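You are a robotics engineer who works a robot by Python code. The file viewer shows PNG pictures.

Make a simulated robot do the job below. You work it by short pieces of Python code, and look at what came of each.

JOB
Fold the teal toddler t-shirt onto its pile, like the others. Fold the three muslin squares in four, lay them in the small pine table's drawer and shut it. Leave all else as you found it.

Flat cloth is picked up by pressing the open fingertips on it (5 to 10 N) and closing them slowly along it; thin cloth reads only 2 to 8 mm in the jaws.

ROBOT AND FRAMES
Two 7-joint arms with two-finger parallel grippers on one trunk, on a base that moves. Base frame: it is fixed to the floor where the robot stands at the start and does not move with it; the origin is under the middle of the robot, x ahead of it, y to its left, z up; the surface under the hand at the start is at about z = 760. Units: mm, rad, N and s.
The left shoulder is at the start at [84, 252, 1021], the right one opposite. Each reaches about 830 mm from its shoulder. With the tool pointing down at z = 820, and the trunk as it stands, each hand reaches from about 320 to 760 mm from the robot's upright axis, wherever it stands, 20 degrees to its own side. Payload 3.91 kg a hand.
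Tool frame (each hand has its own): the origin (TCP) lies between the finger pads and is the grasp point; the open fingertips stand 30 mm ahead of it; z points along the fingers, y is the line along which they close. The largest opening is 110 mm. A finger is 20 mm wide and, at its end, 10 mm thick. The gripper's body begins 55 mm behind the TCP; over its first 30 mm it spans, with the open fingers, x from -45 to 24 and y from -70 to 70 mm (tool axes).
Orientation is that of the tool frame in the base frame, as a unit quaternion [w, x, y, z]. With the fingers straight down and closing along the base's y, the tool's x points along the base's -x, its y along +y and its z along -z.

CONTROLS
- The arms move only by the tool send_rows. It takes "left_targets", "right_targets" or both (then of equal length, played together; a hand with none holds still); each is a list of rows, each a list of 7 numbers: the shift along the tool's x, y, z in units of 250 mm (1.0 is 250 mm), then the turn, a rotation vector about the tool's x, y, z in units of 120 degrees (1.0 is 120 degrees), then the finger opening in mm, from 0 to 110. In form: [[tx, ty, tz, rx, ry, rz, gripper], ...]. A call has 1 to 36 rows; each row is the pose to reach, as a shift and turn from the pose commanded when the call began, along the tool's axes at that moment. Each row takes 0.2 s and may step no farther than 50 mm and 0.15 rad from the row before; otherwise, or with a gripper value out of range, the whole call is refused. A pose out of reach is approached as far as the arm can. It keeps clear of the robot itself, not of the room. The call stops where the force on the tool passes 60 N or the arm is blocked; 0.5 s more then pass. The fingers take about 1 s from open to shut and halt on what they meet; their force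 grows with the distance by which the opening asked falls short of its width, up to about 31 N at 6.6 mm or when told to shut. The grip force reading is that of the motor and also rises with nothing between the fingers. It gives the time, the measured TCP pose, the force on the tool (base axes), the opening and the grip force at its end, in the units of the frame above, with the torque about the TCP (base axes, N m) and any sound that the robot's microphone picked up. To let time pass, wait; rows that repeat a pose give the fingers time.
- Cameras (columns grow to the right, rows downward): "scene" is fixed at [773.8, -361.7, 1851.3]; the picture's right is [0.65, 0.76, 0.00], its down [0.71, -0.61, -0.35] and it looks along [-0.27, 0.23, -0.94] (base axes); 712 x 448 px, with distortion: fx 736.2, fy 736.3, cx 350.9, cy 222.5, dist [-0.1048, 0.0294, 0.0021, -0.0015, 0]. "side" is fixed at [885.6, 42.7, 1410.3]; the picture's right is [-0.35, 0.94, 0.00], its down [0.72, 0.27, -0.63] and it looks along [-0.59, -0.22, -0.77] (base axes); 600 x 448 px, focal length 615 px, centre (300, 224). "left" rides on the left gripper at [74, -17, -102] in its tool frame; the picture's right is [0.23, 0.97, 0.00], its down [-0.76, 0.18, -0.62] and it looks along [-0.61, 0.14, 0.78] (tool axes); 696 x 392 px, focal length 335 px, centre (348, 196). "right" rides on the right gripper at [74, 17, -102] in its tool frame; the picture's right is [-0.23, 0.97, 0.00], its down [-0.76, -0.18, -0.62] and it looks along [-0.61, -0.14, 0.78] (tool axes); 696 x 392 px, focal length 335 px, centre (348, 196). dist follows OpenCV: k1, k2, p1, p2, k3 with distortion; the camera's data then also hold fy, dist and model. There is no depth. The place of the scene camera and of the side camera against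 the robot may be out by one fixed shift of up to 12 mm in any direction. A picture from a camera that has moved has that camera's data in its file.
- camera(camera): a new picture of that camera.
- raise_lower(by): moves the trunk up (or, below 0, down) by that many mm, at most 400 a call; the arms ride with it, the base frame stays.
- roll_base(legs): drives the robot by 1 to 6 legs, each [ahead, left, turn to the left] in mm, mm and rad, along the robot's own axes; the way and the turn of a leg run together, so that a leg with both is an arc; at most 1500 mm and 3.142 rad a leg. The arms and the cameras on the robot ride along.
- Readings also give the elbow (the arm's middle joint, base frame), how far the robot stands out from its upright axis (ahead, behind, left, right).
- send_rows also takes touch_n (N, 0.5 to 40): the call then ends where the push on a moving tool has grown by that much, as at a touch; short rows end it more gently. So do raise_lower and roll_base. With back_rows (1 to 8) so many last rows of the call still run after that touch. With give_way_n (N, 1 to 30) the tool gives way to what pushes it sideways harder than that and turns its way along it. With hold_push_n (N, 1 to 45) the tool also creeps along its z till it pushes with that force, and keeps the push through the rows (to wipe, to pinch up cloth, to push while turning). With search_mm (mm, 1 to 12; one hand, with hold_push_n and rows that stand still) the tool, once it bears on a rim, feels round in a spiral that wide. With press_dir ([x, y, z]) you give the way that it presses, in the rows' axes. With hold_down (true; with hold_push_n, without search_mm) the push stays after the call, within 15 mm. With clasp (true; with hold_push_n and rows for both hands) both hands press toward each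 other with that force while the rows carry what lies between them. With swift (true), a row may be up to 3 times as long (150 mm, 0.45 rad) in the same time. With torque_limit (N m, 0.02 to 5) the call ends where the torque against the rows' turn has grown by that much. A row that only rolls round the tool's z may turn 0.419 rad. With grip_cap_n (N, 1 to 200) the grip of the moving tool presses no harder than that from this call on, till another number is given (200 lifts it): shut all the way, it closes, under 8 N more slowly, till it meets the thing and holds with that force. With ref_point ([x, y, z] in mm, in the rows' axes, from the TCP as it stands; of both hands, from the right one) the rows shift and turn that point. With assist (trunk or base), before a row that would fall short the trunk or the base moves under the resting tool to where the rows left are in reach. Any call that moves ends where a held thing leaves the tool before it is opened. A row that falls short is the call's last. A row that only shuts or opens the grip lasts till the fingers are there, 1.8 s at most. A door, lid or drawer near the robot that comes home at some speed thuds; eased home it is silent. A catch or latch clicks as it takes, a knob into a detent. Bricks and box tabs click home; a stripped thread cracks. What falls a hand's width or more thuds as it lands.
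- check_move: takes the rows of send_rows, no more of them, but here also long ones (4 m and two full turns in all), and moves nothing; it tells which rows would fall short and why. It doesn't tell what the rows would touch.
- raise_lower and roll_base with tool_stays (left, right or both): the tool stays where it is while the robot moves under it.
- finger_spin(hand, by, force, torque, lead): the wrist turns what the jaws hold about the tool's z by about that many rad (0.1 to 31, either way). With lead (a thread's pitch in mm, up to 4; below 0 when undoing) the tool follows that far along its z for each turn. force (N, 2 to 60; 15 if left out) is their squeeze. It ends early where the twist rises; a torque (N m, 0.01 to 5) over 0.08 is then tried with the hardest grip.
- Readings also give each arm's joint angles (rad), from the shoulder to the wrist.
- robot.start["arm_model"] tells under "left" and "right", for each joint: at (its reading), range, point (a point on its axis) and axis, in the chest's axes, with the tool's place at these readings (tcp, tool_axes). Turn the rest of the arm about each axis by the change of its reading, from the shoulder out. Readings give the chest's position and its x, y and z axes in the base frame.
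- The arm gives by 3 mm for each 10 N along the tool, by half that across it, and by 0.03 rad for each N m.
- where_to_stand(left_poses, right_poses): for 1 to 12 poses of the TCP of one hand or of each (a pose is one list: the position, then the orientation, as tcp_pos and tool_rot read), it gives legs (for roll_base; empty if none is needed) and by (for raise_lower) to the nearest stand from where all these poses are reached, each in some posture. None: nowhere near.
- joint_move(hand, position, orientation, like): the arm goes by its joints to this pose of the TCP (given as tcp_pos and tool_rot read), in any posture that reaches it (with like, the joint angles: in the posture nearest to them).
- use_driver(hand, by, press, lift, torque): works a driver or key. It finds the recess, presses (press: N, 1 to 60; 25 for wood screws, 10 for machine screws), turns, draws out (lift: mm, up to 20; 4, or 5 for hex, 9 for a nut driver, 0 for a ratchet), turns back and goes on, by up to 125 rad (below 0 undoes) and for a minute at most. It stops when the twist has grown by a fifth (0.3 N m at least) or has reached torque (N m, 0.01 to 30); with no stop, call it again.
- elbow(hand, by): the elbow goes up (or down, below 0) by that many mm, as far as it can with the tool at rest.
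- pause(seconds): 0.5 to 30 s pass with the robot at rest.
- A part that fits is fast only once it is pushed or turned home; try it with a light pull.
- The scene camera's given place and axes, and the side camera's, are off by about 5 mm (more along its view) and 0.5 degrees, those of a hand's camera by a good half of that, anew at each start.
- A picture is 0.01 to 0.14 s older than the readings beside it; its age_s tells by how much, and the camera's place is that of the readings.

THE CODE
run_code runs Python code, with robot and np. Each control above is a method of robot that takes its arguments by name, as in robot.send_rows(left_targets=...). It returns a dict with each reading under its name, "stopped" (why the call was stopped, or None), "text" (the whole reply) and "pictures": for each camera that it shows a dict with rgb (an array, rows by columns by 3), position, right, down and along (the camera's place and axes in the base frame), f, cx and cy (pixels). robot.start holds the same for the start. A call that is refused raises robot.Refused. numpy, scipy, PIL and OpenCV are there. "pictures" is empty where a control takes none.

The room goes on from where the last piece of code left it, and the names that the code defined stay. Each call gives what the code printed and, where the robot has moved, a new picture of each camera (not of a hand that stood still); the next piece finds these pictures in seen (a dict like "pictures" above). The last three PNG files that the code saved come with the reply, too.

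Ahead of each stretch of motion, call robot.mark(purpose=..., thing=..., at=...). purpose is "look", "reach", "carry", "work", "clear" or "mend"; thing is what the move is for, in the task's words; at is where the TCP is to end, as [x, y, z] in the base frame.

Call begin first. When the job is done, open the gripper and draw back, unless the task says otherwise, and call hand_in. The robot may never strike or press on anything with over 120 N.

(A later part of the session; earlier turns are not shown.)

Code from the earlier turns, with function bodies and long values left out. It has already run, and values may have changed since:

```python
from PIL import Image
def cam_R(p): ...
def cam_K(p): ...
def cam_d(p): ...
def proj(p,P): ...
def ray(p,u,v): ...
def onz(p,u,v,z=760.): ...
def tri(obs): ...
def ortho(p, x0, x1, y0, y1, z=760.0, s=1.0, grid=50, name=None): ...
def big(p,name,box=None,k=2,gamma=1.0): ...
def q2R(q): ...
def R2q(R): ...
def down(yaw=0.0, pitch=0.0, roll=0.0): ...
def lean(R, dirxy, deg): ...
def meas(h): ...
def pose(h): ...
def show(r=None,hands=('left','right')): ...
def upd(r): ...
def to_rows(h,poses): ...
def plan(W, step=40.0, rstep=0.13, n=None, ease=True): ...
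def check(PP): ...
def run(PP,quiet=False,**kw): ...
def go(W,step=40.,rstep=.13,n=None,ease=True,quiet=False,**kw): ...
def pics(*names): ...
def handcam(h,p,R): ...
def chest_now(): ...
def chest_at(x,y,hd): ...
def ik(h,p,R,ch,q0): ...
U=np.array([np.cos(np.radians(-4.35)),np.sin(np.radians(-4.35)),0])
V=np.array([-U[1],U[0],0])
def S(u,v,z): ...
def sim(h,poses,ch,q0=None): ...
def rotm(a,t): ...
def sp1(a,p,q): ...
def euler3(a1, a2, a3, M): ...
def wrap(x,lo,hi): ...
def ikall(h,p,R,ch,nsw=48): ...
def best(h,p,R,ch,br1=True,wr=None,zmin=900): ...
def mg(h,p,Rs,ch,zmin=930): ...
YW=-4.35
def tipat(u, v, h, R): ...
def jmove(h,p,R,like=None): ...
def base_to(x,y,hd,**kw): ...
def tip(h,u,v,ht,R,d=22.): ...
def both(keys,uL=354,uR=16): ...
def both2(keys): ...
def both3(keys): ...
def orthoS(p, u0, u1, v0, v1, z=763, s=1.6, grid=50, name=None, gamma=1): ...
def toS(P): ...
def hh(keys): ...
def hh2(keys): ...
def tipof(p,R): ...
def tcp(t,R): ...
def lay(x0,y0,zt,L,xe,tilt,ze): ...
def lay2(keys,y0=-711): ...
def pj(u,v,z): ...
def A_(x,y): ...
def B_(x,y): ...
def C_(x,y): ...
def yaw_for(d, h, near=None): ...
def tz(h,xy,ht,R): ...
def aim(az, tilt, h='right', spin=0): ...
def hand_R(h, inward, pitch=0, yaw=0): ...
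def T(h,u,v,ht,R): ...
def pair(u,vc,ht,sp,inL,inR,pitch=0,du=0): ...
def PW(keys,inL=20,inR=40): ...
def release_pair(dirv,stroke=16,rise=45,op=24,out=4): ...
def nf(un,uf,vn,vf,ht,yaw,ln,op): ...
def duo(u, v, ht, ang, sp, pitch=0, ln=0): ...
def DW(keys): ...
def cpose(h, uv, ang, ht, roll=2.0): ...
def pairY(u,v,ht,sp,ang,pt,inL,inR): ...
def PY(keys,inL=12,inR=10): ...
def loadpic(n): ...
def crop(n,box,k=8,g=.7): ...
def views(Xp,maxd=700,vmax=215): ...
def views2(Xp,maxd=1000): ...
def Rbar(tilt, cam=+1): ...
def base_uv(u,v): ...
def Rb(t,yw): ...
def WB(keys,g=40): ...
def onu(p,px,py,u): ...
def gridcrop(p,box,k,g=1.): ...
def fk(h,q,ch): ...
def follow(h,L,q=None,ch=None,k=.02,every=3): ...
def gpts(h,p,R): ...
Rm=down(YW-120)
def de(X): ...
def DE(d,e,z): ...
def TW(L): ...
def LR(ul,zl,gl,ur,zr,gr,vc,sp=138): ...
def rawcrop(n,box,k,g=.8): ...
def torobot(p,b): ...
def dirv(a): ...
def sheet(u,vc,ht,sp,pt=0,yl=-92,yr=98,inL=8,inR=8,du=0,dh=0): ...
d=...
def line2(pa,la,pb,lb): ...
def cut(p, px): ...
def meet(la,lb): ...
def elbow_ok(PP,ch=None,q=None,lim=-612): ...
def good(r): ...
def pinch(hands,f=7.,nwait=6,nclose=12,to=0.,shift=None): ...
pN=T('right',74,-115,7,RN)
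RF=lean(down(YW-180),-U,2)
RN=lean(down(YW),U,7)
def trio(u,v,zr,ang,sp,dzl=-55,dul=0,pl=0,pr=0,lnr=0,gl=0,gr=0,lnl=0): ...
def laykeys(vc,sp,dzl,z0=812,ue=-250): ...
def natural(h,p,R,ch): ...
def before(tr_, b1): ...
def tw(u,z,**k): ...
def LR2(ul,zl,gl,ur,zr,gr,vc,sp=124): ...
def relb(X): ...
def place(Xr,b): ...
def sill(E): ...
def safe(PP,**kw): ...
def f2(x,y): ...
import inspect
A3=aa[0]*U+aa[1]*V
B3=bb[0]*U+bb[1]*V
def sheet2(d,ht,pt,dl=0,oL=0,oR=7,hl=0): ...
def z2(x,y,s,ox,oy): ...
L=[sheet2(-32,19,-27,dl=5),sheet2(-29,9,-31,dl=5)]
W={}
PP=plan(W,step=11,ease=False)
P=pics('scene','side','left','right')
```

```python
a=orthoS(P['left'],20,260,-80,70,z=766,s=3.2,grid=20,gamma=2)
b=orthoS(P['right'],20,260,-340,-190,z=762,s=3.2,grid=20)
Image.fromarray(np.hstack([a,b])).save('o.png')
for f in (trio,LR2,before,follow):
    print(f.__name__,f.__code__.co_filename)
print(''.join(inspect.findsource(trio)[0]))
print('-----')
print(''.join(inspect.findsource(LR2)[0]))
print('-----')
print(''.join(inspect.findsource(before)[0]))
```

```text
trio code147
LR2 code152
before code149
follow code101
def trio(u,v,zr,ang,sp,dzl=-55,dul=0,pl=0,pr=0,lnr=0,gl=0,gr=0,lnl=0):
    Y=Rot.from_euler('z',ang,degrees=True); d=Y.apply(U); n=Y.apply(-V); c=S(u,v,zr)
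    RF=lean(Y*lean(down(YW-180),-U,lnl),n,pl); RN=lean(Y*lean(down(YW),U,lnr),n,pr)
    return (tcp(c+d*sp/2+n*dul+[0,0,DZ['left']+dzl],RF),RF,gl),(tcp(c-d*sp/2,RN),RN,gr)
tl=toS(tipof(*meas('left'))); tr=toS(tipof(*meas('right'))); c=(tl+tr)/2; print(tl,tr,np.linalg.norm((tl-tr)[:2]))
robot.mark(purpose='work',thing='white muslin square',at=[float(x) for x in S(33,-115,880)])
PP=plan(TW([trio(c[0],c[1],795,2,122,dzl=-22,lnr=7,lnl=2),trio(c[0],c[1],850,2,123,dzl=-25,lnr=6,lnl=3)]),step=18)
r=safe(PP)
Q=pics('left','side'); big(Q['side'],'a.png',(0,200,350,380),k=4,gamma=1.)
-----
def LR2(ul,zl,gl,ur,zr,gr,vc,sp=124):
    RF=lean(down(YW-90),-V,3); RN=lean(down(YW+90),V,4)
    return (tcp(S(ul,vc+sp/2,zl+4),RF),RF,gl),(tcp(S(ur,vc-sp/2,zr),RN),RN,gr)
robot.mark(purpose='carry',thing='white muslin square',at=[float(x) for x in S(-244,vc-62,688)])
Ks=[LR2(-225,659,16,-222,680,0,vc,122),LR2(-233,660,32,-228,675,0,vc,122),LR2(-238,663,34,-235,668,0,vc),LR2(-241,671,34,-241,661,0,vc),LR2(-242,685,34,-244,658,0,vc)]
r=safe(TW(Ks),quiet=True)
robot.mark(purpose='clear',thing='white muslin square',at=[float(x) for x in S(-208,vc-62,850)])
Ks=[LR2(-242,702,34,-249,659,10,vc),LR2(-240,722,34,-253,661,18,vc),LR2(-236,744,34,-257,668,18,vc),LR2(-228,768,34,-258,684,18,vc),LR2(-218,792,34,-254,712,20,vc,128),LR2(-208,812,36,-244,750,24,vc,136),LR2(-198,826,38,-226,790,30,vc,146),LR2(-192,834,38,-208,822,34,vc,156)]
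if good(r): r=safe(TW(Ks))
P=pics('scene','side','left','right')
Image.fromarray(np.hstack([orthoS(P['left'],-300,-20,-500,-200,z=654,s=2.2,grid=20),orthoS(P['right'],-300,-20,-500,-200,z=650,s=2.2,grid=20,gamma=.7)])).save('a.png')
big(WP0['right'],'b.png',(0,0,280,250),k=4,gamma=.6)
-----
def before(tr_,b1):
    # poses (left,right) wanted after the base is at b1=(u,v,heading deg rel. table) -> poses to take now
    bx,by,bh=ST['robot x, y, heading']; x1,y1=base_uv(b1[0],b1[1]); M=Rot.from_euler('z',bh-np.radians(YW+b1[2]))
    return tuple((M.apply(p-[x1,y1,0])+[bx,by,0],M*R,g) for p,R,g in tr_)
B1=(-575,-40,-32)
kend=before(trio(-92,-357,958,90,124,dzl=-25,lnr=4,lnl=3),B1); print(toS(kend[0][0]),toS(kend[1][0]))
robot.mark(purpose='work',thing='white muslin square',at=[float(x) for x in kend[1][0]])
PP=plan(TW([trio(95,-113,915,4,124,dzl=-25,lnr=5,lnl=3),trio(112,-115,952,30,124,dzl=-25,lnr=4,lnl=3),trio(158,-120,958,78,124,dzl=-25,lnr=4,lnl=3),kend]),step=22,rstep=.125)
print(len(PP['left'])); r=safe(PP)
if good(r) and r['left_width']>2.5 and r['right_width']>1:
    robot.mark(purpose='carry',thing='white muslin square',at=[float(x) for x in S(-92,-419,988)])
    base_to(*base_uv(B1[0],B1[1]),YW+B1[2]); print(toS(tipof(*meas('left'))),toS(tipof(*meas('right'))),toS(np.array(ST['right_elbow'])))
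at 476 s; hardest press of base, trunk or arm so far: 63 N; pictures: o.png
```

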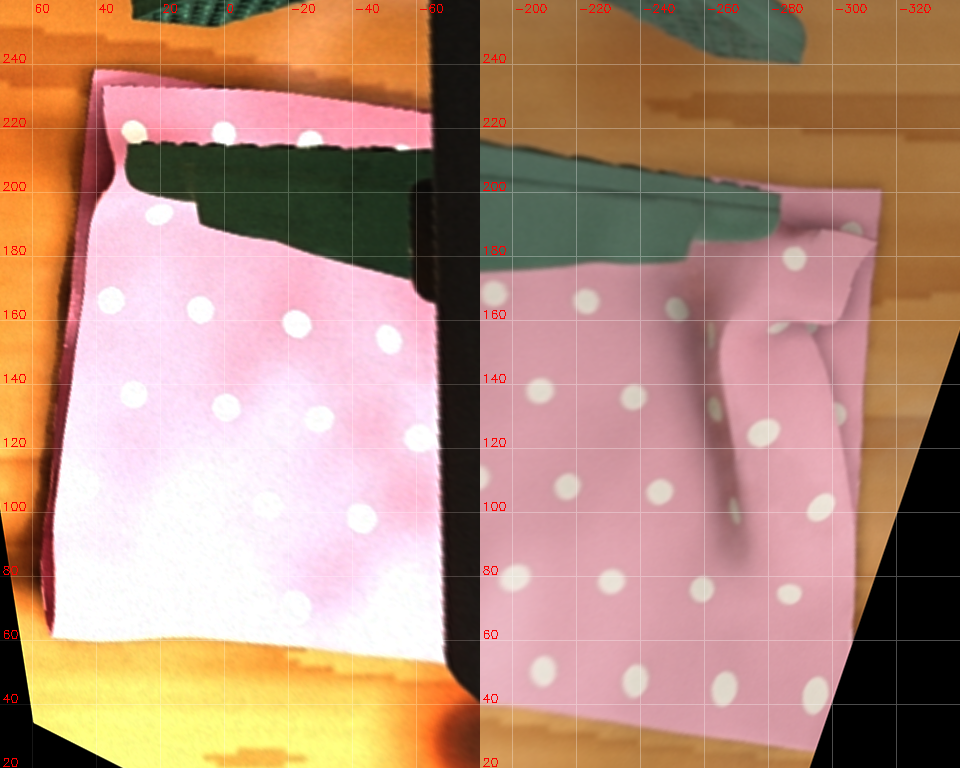

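```python
import linecache
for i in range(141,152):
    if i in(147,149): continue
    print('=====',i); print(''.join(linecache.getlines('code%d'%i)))
```

```text
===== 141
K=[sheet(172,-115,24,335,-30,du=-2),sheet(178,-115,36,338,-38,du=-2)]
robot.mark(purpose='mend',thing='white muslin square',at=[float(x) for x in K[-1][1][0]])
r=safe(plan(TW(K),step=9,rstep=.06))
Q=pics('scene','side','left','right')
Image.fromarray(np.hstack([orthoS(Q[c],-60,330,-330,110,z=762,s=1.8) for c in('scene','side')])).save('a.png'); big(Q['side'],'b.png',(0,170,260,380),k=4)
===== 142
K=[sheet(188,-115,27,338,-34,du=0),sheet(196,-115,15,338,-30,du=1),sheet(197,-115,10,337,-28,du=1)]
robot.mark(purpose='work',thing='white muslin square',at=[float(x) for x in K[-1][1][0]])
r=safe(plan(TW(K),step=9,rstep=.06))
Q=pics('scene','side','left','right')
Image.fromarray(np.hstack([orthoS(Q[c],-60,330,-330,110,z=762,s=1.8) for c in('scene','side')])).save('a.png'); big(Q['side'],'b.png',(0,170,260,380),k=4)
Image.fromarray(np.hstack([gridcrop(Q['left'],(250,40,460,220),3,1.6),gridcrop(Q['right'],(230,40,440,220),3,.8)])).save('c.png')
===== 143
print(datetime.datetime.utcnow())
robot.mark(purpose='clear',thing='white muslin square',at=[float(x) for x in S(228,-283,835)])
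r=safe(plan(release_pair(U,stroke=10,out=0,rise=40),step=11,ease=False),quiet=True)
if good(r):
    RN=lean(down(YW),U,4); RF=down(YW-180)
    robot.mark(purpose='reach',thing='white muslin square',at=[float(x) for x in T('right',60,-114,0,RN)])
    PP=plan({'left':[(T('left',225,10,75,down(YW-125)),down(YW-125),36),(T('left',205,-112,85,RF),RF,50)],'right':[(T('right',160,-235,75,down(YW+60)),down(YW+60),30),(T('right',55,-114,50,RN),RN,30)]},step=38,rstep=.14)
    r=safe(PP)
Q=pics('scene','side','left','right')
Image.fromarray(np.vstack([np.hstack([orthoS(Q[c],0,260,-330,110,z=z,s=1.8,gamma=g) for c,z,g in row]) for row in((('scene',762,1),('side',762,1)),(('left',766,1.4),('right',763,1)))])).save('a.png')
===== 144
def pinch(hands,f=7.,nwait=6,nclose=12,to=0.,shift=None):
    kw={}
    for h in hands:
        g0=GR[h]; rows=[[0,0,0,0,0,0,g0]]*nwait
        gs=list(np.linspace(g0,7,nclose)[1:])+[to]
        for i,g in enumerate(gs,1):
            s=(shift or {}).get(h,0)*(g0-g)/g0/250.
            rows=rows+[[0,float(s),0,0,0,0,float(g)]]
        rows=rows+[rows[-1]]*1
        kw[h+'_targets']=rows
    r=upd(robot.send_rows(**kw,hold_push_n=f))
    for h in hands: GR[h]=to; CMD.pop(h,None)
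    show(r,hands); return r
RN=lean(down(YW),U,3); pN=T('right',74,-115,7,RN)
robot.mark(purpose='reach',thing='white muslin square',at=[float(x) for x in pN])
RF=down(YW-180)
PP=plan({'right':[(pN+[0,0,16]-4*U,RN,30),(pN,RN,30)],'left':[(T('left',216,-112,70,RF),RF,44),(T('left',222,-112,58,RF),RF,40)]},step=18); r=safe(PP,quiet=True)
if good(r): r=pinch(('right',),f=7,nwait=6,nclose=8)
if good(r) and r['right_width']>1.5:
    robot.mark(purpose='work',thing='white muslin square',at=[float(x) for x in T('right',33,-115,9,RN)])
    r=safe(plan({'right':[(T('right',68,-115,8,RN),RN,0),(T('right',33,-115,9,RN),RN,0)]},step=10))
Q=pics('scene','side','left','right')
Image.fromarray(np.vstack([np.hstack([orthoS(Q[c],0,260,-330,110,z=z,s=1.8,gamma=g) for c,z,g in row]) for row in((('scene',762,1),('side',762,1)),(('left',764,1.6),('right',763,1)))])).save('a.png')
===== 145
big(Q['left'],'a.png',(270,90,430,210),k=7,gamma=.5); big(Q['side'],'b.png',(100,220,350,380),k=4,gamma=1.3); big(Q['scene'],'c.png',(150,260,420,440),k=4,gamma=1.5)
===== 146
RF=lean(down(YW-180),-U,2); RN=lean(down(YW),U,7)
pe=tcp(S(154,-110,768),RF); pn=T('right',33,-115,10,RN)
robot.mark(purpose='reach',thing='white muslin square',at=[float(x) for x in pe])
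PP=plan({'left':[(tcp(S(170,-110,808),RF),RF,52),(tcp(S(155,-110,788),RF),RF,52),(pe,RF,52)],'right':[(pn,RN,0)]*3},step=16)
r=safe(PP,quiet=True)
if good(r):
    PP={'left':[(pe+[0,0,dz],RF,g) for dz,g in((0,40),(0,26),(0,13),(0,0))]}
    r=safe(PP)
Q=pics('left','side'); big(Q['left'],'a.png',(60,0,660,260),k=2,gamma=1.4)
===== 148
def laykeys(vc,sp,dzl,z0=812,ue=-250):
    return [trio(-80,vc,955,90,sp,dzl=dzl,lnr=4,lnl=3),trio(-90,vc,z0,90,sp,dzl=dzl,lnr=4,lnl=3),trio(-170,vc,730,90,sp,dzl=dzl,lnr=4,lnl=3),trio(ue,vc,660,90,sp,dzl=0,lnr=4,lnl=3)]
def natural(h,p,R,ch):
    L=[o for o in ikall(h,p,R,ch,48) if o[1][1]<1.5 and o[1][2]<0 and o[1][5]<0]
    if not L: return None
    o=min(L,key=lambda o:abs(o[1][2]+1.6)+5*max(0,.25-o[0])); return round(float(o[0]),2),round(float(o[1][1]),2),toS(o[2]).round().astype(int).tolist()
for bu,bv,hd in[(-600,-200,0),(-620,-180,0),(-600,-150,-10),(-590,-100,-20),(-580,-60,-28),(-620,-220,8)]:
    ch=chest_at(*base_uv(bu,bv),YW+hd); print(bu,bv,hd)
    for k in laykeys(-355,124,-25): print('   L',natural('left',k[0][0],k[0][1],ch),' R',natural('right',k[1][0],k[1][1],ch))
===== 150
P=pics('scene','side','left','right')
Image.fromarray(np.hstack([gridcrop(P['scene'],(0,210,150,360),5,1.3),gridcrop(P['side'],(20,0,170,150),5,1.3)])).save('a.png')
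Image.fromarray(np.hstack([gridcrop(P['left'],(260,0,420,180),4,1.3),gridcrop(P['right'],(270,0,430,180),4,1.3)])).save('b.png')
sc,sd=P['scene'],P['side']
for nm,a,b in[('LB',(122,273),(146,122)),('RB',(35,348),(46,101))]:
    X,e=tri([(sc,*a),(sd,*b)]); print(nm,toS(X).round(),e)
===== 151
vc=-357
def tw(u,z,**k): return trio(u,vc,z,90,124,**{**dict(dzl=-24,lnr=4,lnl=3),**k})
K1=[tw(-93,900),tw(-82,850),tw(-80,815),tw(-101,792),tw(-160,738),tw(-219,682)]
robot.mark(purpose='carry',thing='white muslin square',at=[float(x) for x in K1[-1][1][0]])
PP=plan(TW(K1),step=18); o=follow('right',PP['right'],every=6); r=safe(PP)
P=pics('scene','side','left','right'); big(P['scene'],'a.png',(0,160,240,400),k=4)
at 476 s; hardest press of base, trunk or arm so far: 63 N; pictures: none, as the robot has not moved
```

```python
an=-4.5; A3=dirv(an) if np.allclose(dirv(0),U) else None; print(A3,U)
RN=lean(down(YW+an),A3,3); RF=down(YW+an-180)
pN=T('right',60,-129,7,RN)
robot.mark(purpose='reach',thing='pink muslin square',at=[float(x) for x in pN])
Rm=down(YW+55); Lm=down(YW-128)
W={'left':[(T('left',232,-10,78,Lm),Lm,34),(T('left',218,-128,76,RF),RF,44),(T('left',216,-136,64,RF),RF,48),(T('left',216,-136,58,RF),RF,50)],
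   'right':[(T('right',160,-245,72,Rm),Rm,30),(T('right',64,-135,44,RN),RN,30),(pN+[0,0,14]-1*U,RN,30),(pN,RN,30)]}
PP=plan(W,step=32,rstep=.14); print(len(PP['left']),check(PP))
d=[np.linalg.norm((a[0]-b[0])[:2]) for a,b in zip(PP['left'],PP['right'])]; print(np.round(d))
print([round(float(tipof(b[0],b[1])[2]-760)) for b in PP['right']])
```

```text
Traceback (most recent call last):
  File "code183", line 1, in <module>
    an=-4.5; A3=dirv(an) if np.allclose(dirv(0),U) else None; print(A3,U)
                            ~~~~~~~~~~~^^^^^^^^^^^
ValueError: operands could not be broadcast together with shapes (2,) (3,)
at 476 s; hardest press of base, trunk or arm so far: 63 N; pictures: none, as the robot has not moved
```

```python
an=-4.5; A3=np.cos(np.radians(an))*U+np.sin(np.radians(an))*V
RN=lean(down(YW+an),A3,3); RF=down(YW+an-180)
pN=T('right',60,-129,7,RN)
Rm=down(YW+55); Lm=down(YW-128)
W={'left':[(T('left',232,-10,78,Lm),Lm,34),(T('left',220,-120,76,RF),RF,44),(T('left',218,-134,64,RF),RF,48),(T('left',218,-136,58,RF),RF,50)],
   'right':[(T('right',155,-250,72,Rm),Rm,30),(T('right',62,-137,44,RN),RN,30),(pN+[0,0,14]-1*U,RN,30),(pN,RN,30)]}
PP=plan(W,step=32,rstep=.14); print(len(PP['left']),check(PP))
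d=[np.linalg.norm((a[0]-b[0])[:2]) for a,b in zip(PP['left'],PP['right'])]; print(np.round(d))
print([round(float(tipof(b[0],b[1])[2]-760)) for b in PP['right']])
o=follow('right',PP['right'],every=0); print(min(sill(x[3]) for x in o))
```

```text
15 every row is in reach
[337. 316. 295. 274. 253. 233. 214. 197. 183. 172. 165. 162. 160. 161.
 160.]
[60, 65, 68, 71, 72, 72, 71, 69, 66, 63, 58, 52, 45, 22, 7]
186
at 476 s; hardest press of base, trunk or arm so far: 63 N; pictures: scene, side
```

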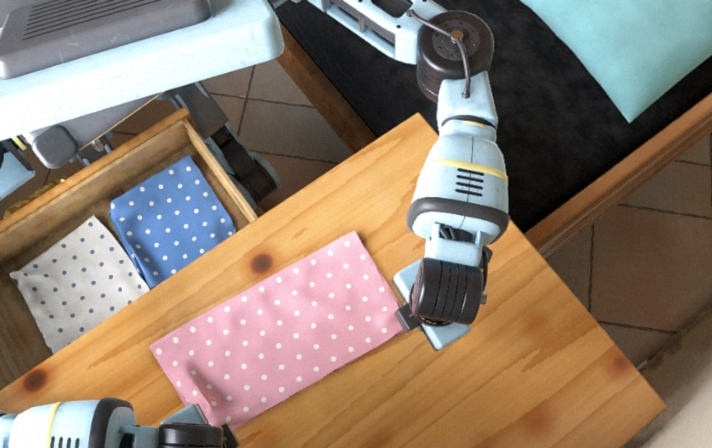

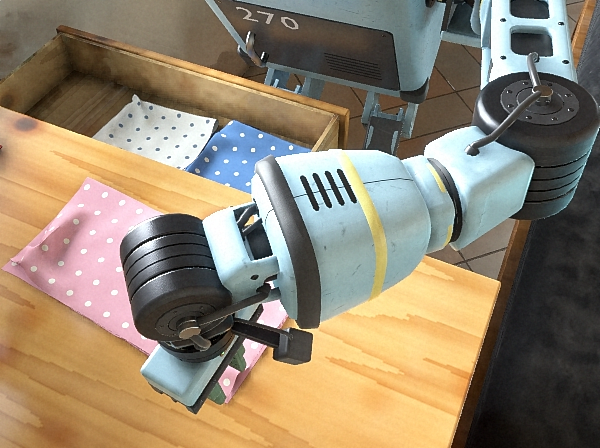

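```python
robot.mark(purpose='reach',thing='pink muslin square',at=[float(x) for x in pN])
PP=plan(W,step=24,rstep=.14); print(len(PP['left']))
r=safe(PP,quiet=True)
if good(r): r=pinch(('right',),f=7,nwait=6,nclose=8)
if good(r) and r['right_width']>1.5:
    e1=T('right',54,-128.5,8,RN); e2=T('right',19,-126,9,RN)
    robot.mark(purpose='work',thing='pink muslin square',at=[float(x) for x in e2])
    r=safe(plan({'right':[(e1,RN,0),(e2,RN,0)]},step=10))
Q=pics('scene','side','left','right')
Image.fromarray(np.vstack([np.hstack([orthoS(Q[c],-20,260,-340,100,z=z,s=1.8,gamma=g) for c,z,g in row]) for row in((('scene',762,1),('side',762,1)),(('left',765,1.6),('right',763,1)))])).save('a.png')
```

```text
16
t 483.5 stopped: None base [47.4, -224.5, -0.011] out [670.0, 320.0, 310.0, 420.0] chest [114.3, -225.0, 1037.0]
  right pos [467.8, -277.2, 789.4] z [ 0.06 -0.01 -1.  ] y [0.15 0.99 0.  ] F [0.0, -0.7, 7.4] w 0.0 g 18.3 elb [447.0, -581.8, 1020.1] q [2.17, 0.4, -1.72, 2.04, 1.44, -1.45, 1.8]
   right joints allow a turn about the tool's z of: [1.222, -4.712] | hardest press of base, trunk or arm so far: 63 N | stops so far: 1
at 484 s; hardest press of base, trunk or arm so far: 63 N; pictures: scene, right, left, side, a.png
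```

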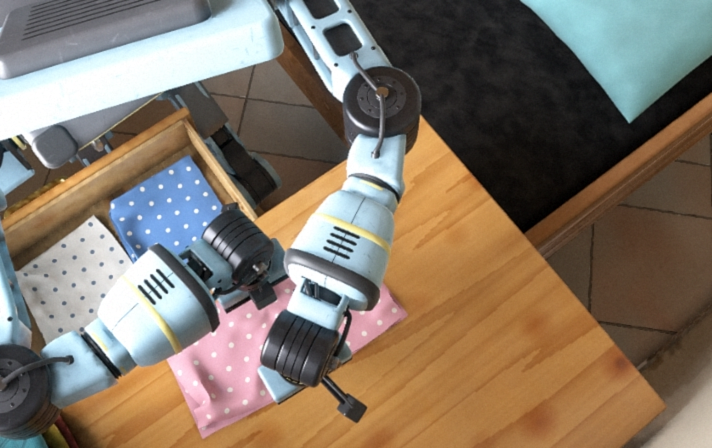

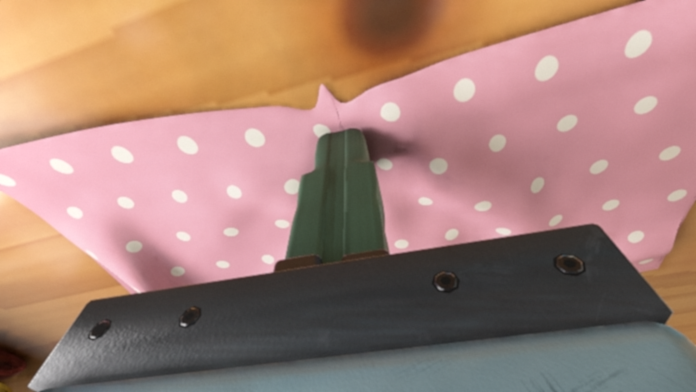

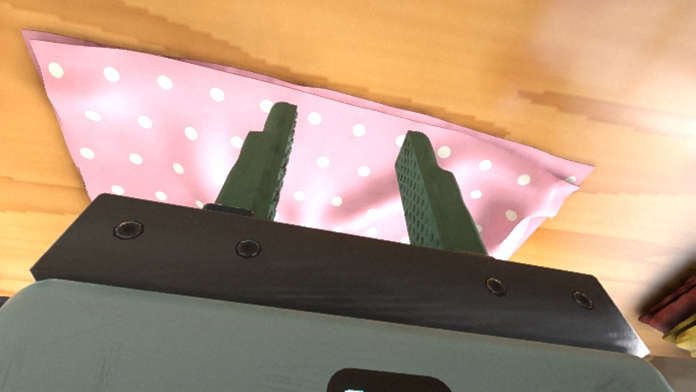

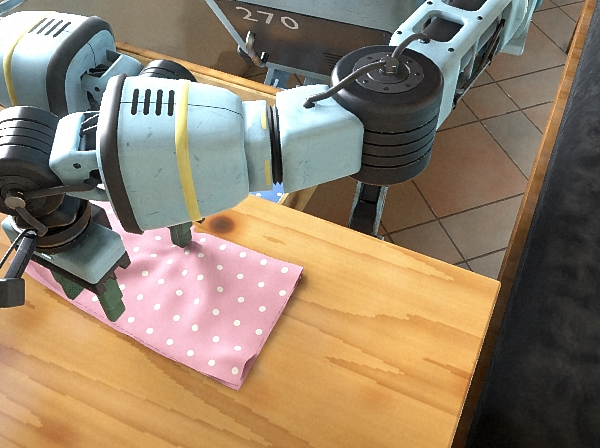

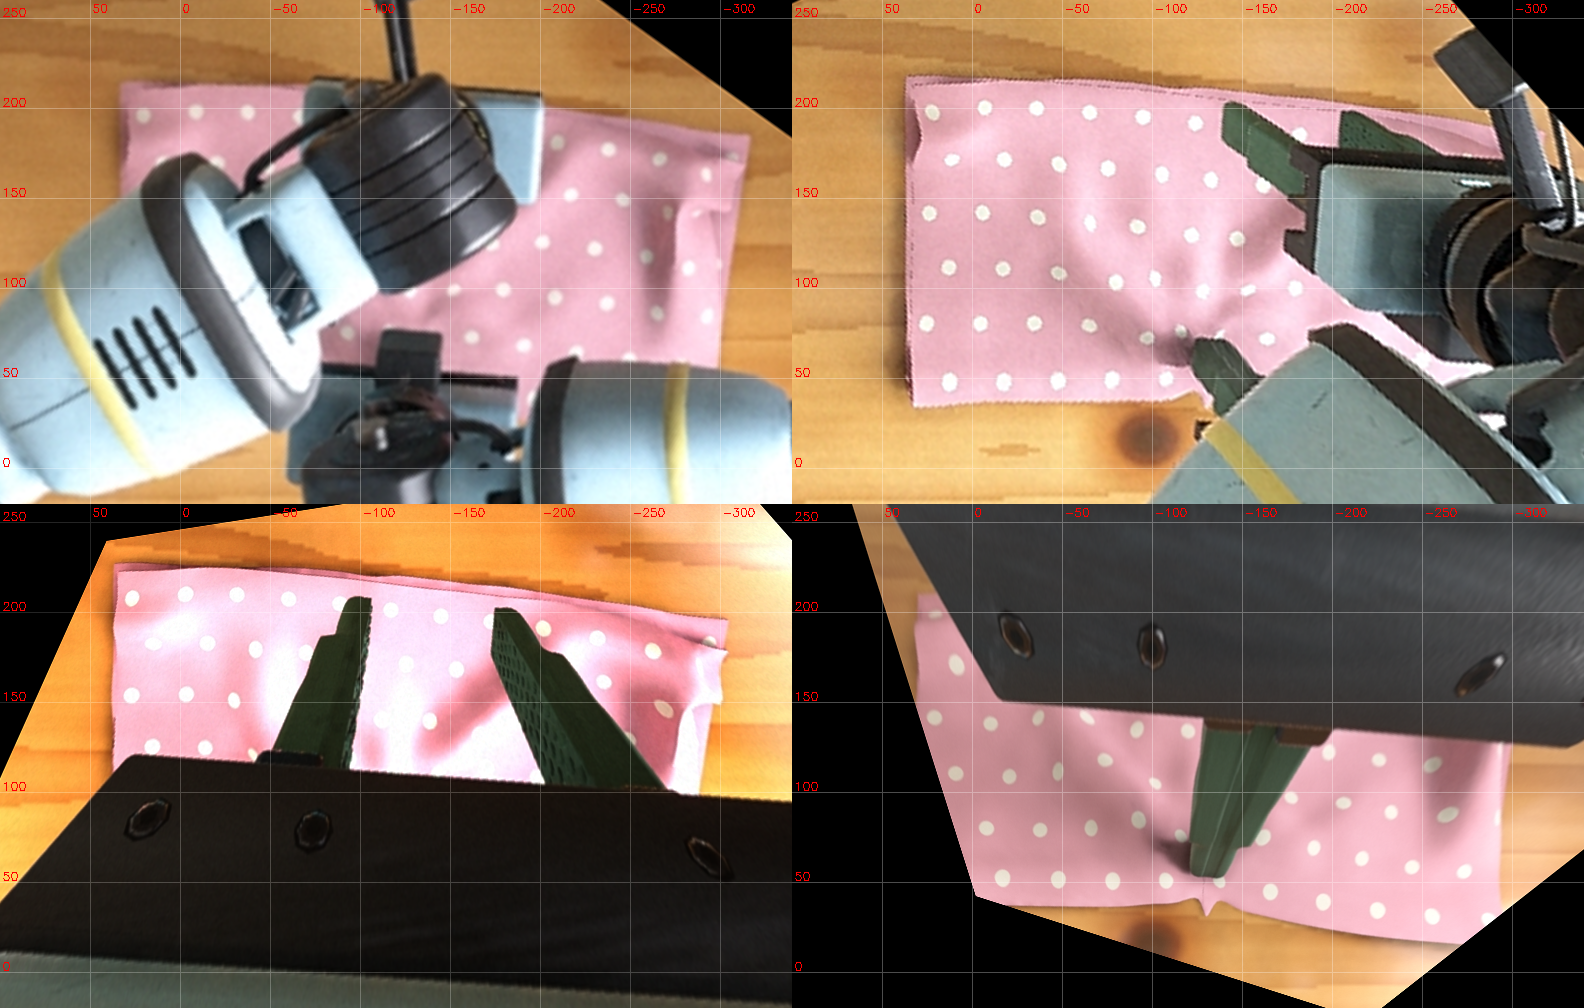

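```python
Image.fromarray(Q['right']['rgb'][60:220,260:440]).resize((1080,960),Image.BICUBIC).save('a.png')
Image.fromarray(Q['side']['rgb'][200:290,130:240]).resize((1100,900),Image.BICUBIC).save('b.png')
r=robot.camera(camera='right'); print(r['text'][:900])
```

```text
taken
at 484 s; hardest press of base, trunk or arm so far: 63 N; pictures: a.png, b.png
```

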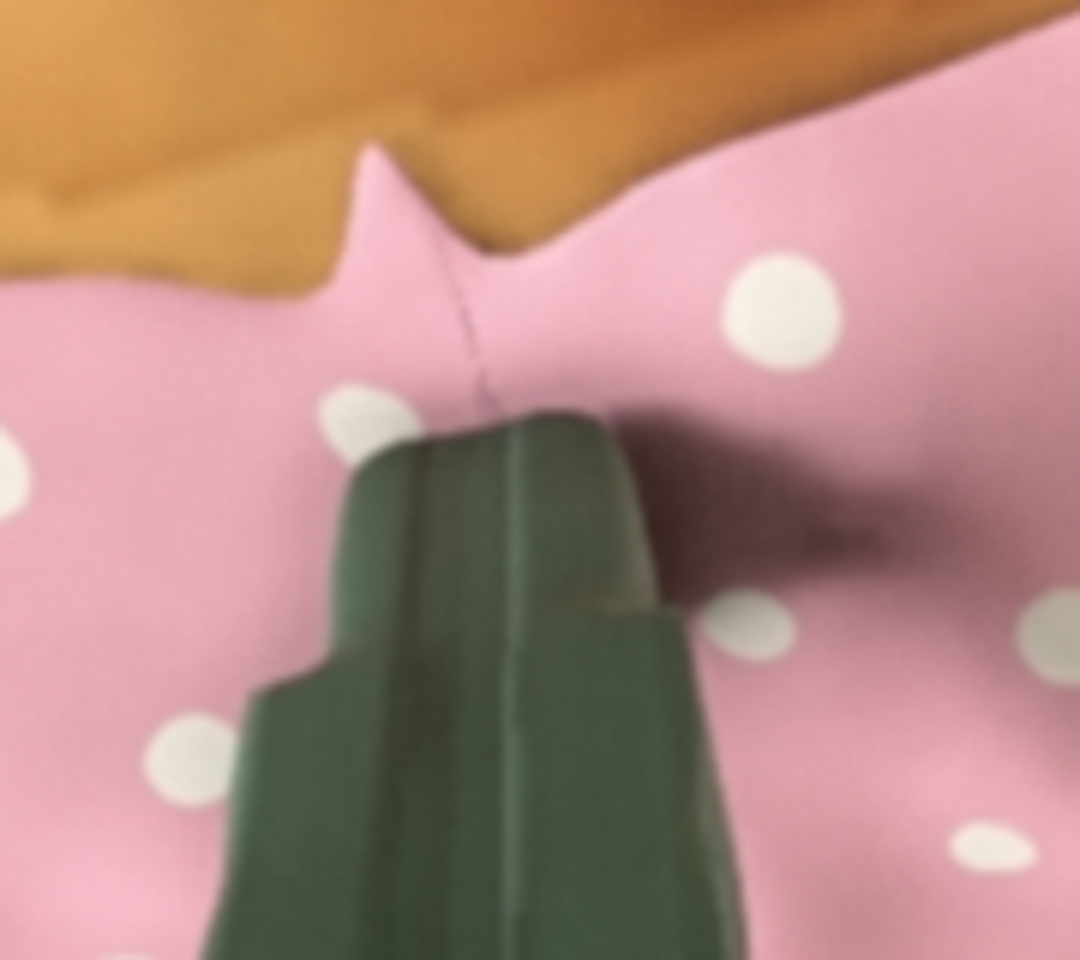

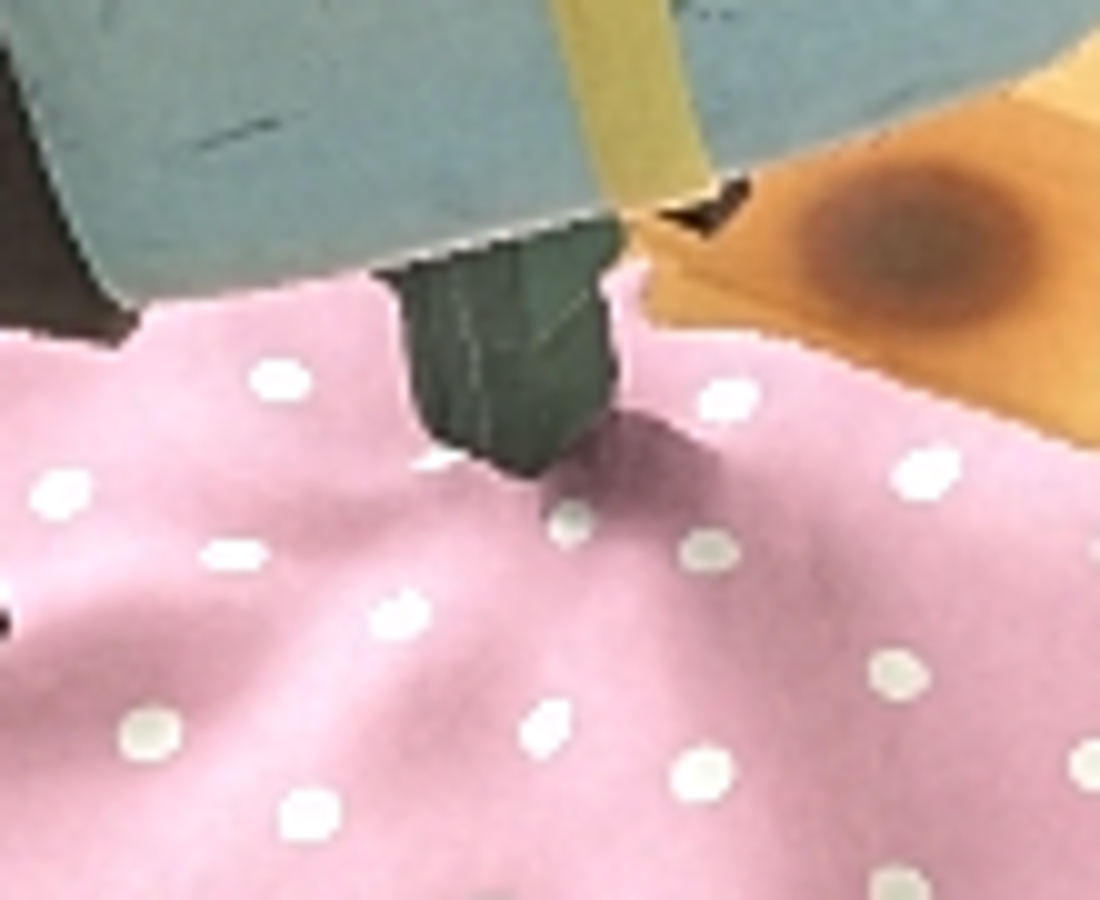

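```python
p0,R0=meas('right'); t0=toS(tipof(p0,R0)); print(t0)
e1=T('right',t0[0],t0[1],7,RN); e2=T('right',t0[0],t0[1],15,RN)
robot.mark(purpose='mend',thing='pink muslin square',at=[float(x) for x in e2])
r=safe({'right':[(e1,RN,0),(T('right',t0[0],t0[1],13,RN),RN,12),(e2,RN,30),(e2,RN,40)]})
Q=pics('scene','side','left','right')
Image.fromarray(Q['right']['rgb'][40:240,220:480]).resize((1040,800),Image.BICUBIC).save('a.png')
Image.fromarray(Q['side']['rgb'][200:290,130:240]).resize((1100,900),Image.BICUBIC).save('b.png')
```

```text
[  62.51717622 -128.52663801  759.45401468]
t 484.5 stopped: None base [47.4, -224.5, -0.011] out [670.0, 320.0, 310.0, 420.0] chest [114.7, -225.1, 1036.9]
  right pos [467.3, -277.5, 803.0] z [ 0.05 -0.01 -1.  ] y [ 0.15  0.99 -0.  ] F [0.7, -0.3, 0.4] w 40.0 g 0.0 elb [447.0, -582.1, 1027.2] q [2.18, 0.4, -1.69, 2.04, 1.48, -1.48, 1.79]
   right joints allow a turn about the tool's z of: [1.222, -4.712] | hardest press of base, trunk or arm so far: 63 N | stops so far: 1
at 485 s; hardest press of base, trunk or arm so far: 63 N; pictures: scene, right, side, a.png, b.png
```

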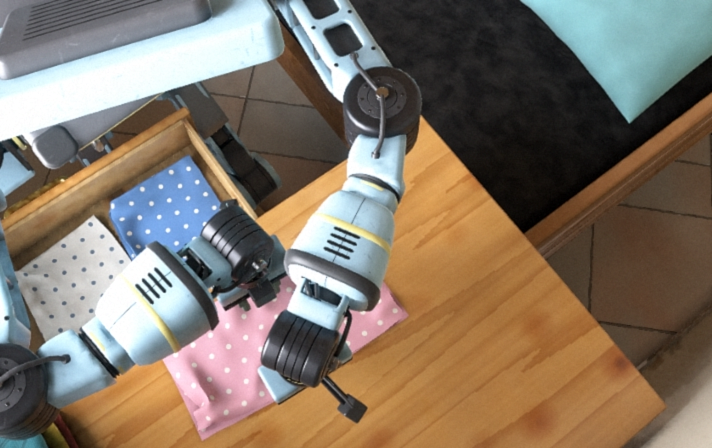

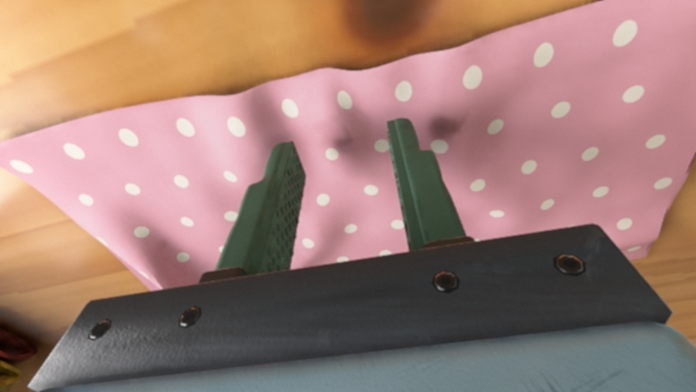

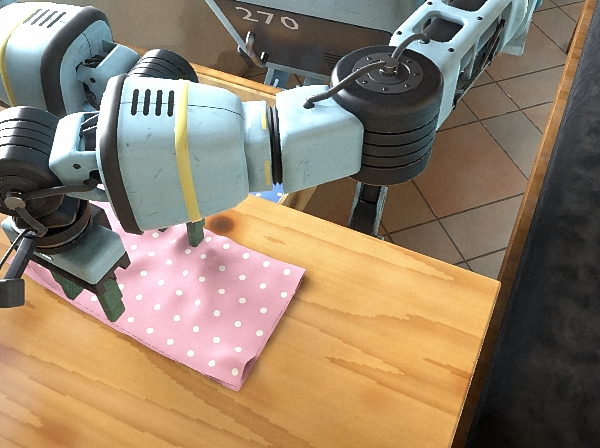

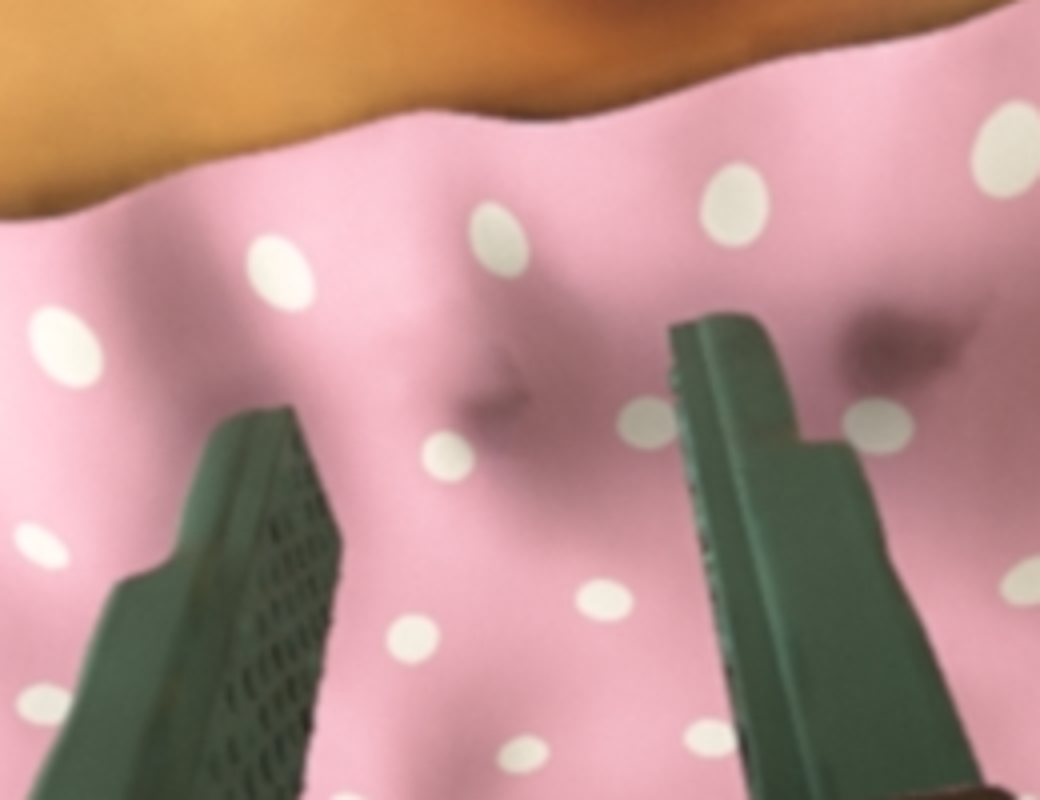

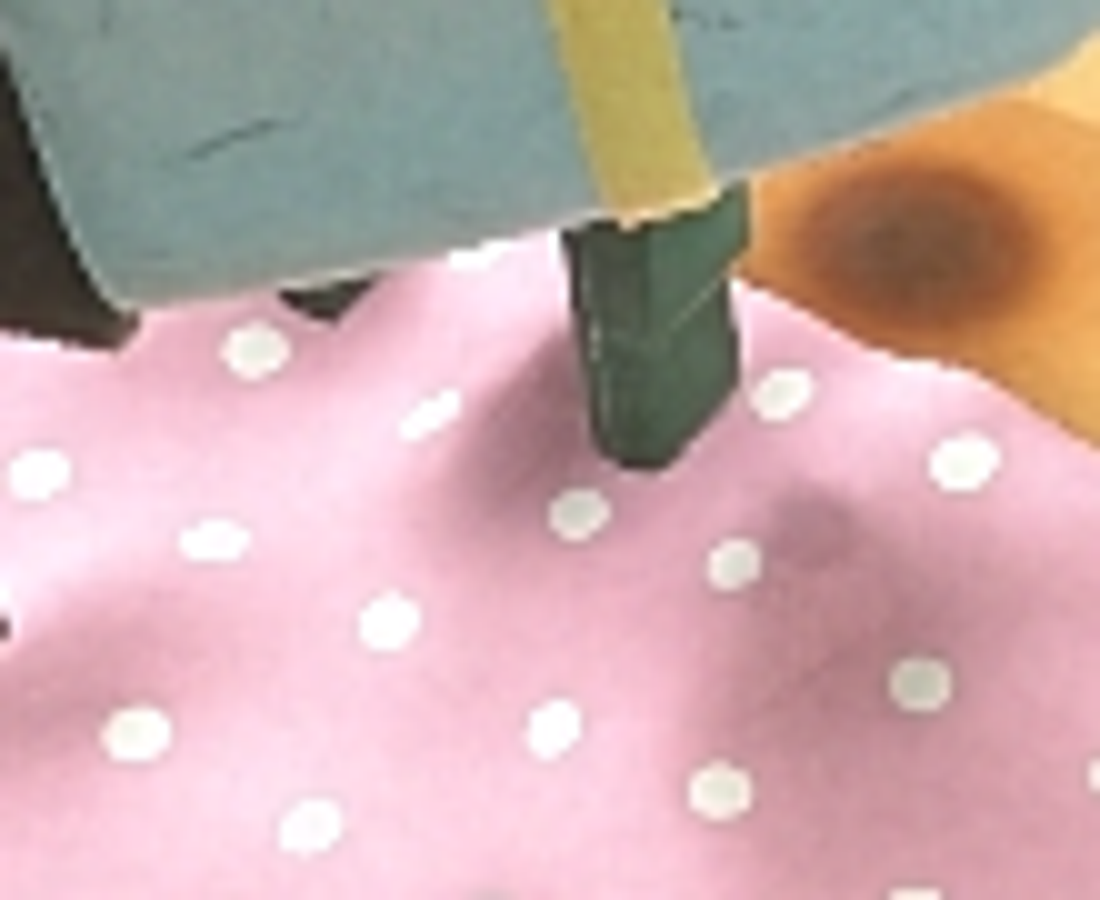

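```python
for nm,px,z in [('#6',(344,100),766),('#7',(290,107),770),('edge',(330,68),770)]:
    print(nm,toS(onz(Q['right'],*px,z)).round(1))
```

```text
#6 [  44.  -125.8  766. ]
#7 [  38.3 -148.   770. ]
edge [  27.9 -126.4  770. ]
at 485 s; hardest press of base, trunk or arm so far: 63 N; pictures: none, as the robot has not moved
```

```python
RN=lean(down(YW+an),A3,1.5)
pN=T('right',52,-132,6,RN)
robot.mark(purpose='mend',thing='pink muslin square',at=[float(x) for x in pN])
r=safe({'right':[(T('right',56,-131,14,RN),RN,44),(pN,RN,44)]},quiet=True)
if good(r): r=pinch(('right',),f=6,nwait=5,nclose=11)
if good(r) and r['right_width']>1.5:
    RN=lean(down(YW+an),A3,4)
    e1=T('right',47,-131.5,8,RN); e2=T('right',14,-129,9,RN)
    robot.mark(purpose='work',thing='pink muslin square',at=[float(x) for x in e2])
    r=safe(plan({'right':[(e1,RN,0),(e2,RN,0)]},step=10))
Q=pics('scene','side','left','right')
Image.fromarray(np.vstack([np.hstack([orthoS(Q[c],-20,260,-340,100,z=z,s=1.8,gamma=g) for c,z,g in row]) for row in((('scene',762,1),('side',762,1)),(('left',765,1.6),('right',763,1)))])).save('a.png')
```

```text
t 489.2 stopped: None base [47.4, -224.5, -0.011] out [670.0, 320.0, 310.0, 420.0] chest [114.3, -225.1, 1037.0]
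  right pos [457.8, -279.9, 789.5] z [ 0.02 -0.   -1.  ] y [0.15 0.99 0.  ] F [0.8, -0.5, 5.0] w 2.2 g 30.9 elb [445.0, -586.0, 1016.0] q [2.15, 0.41, -1.7, 2.06, 1.47, -1.46, 1.79]
   right joints allow a turn about the tool's z of: [1.222, -4.712] | hardest press of base, trunk or arm so far: 63 N | stops so far: 1
t 490.7 stopped: None base [47.4, -224.5, -0.011] out [670.0, 320.0, 310.0, 410.0] chest [114.7, -225.0, 1037.0]
  right pos [419.5, -274.4, 797.1] z [ 0.06 -0.02 -1.  ] y [ 0.16  0.99 -0.01] F [0.9, -0.1, 1.1] w 2.1 g 31.1 elb [448.9, -575.1, 1020.1] q [2.16, 0.38, -1.7, 2.19, 1.43, -1.5, 1.96]
   right joints allow a turn about the tool's z of: [1.047, -4.887] | hardest press of base, trunk or arm so far: 63 N | stops so far: 1
at 491 s; hardest press of base, trunk or arm so far: 63 N; pictures: scene, right, side, a.png
```

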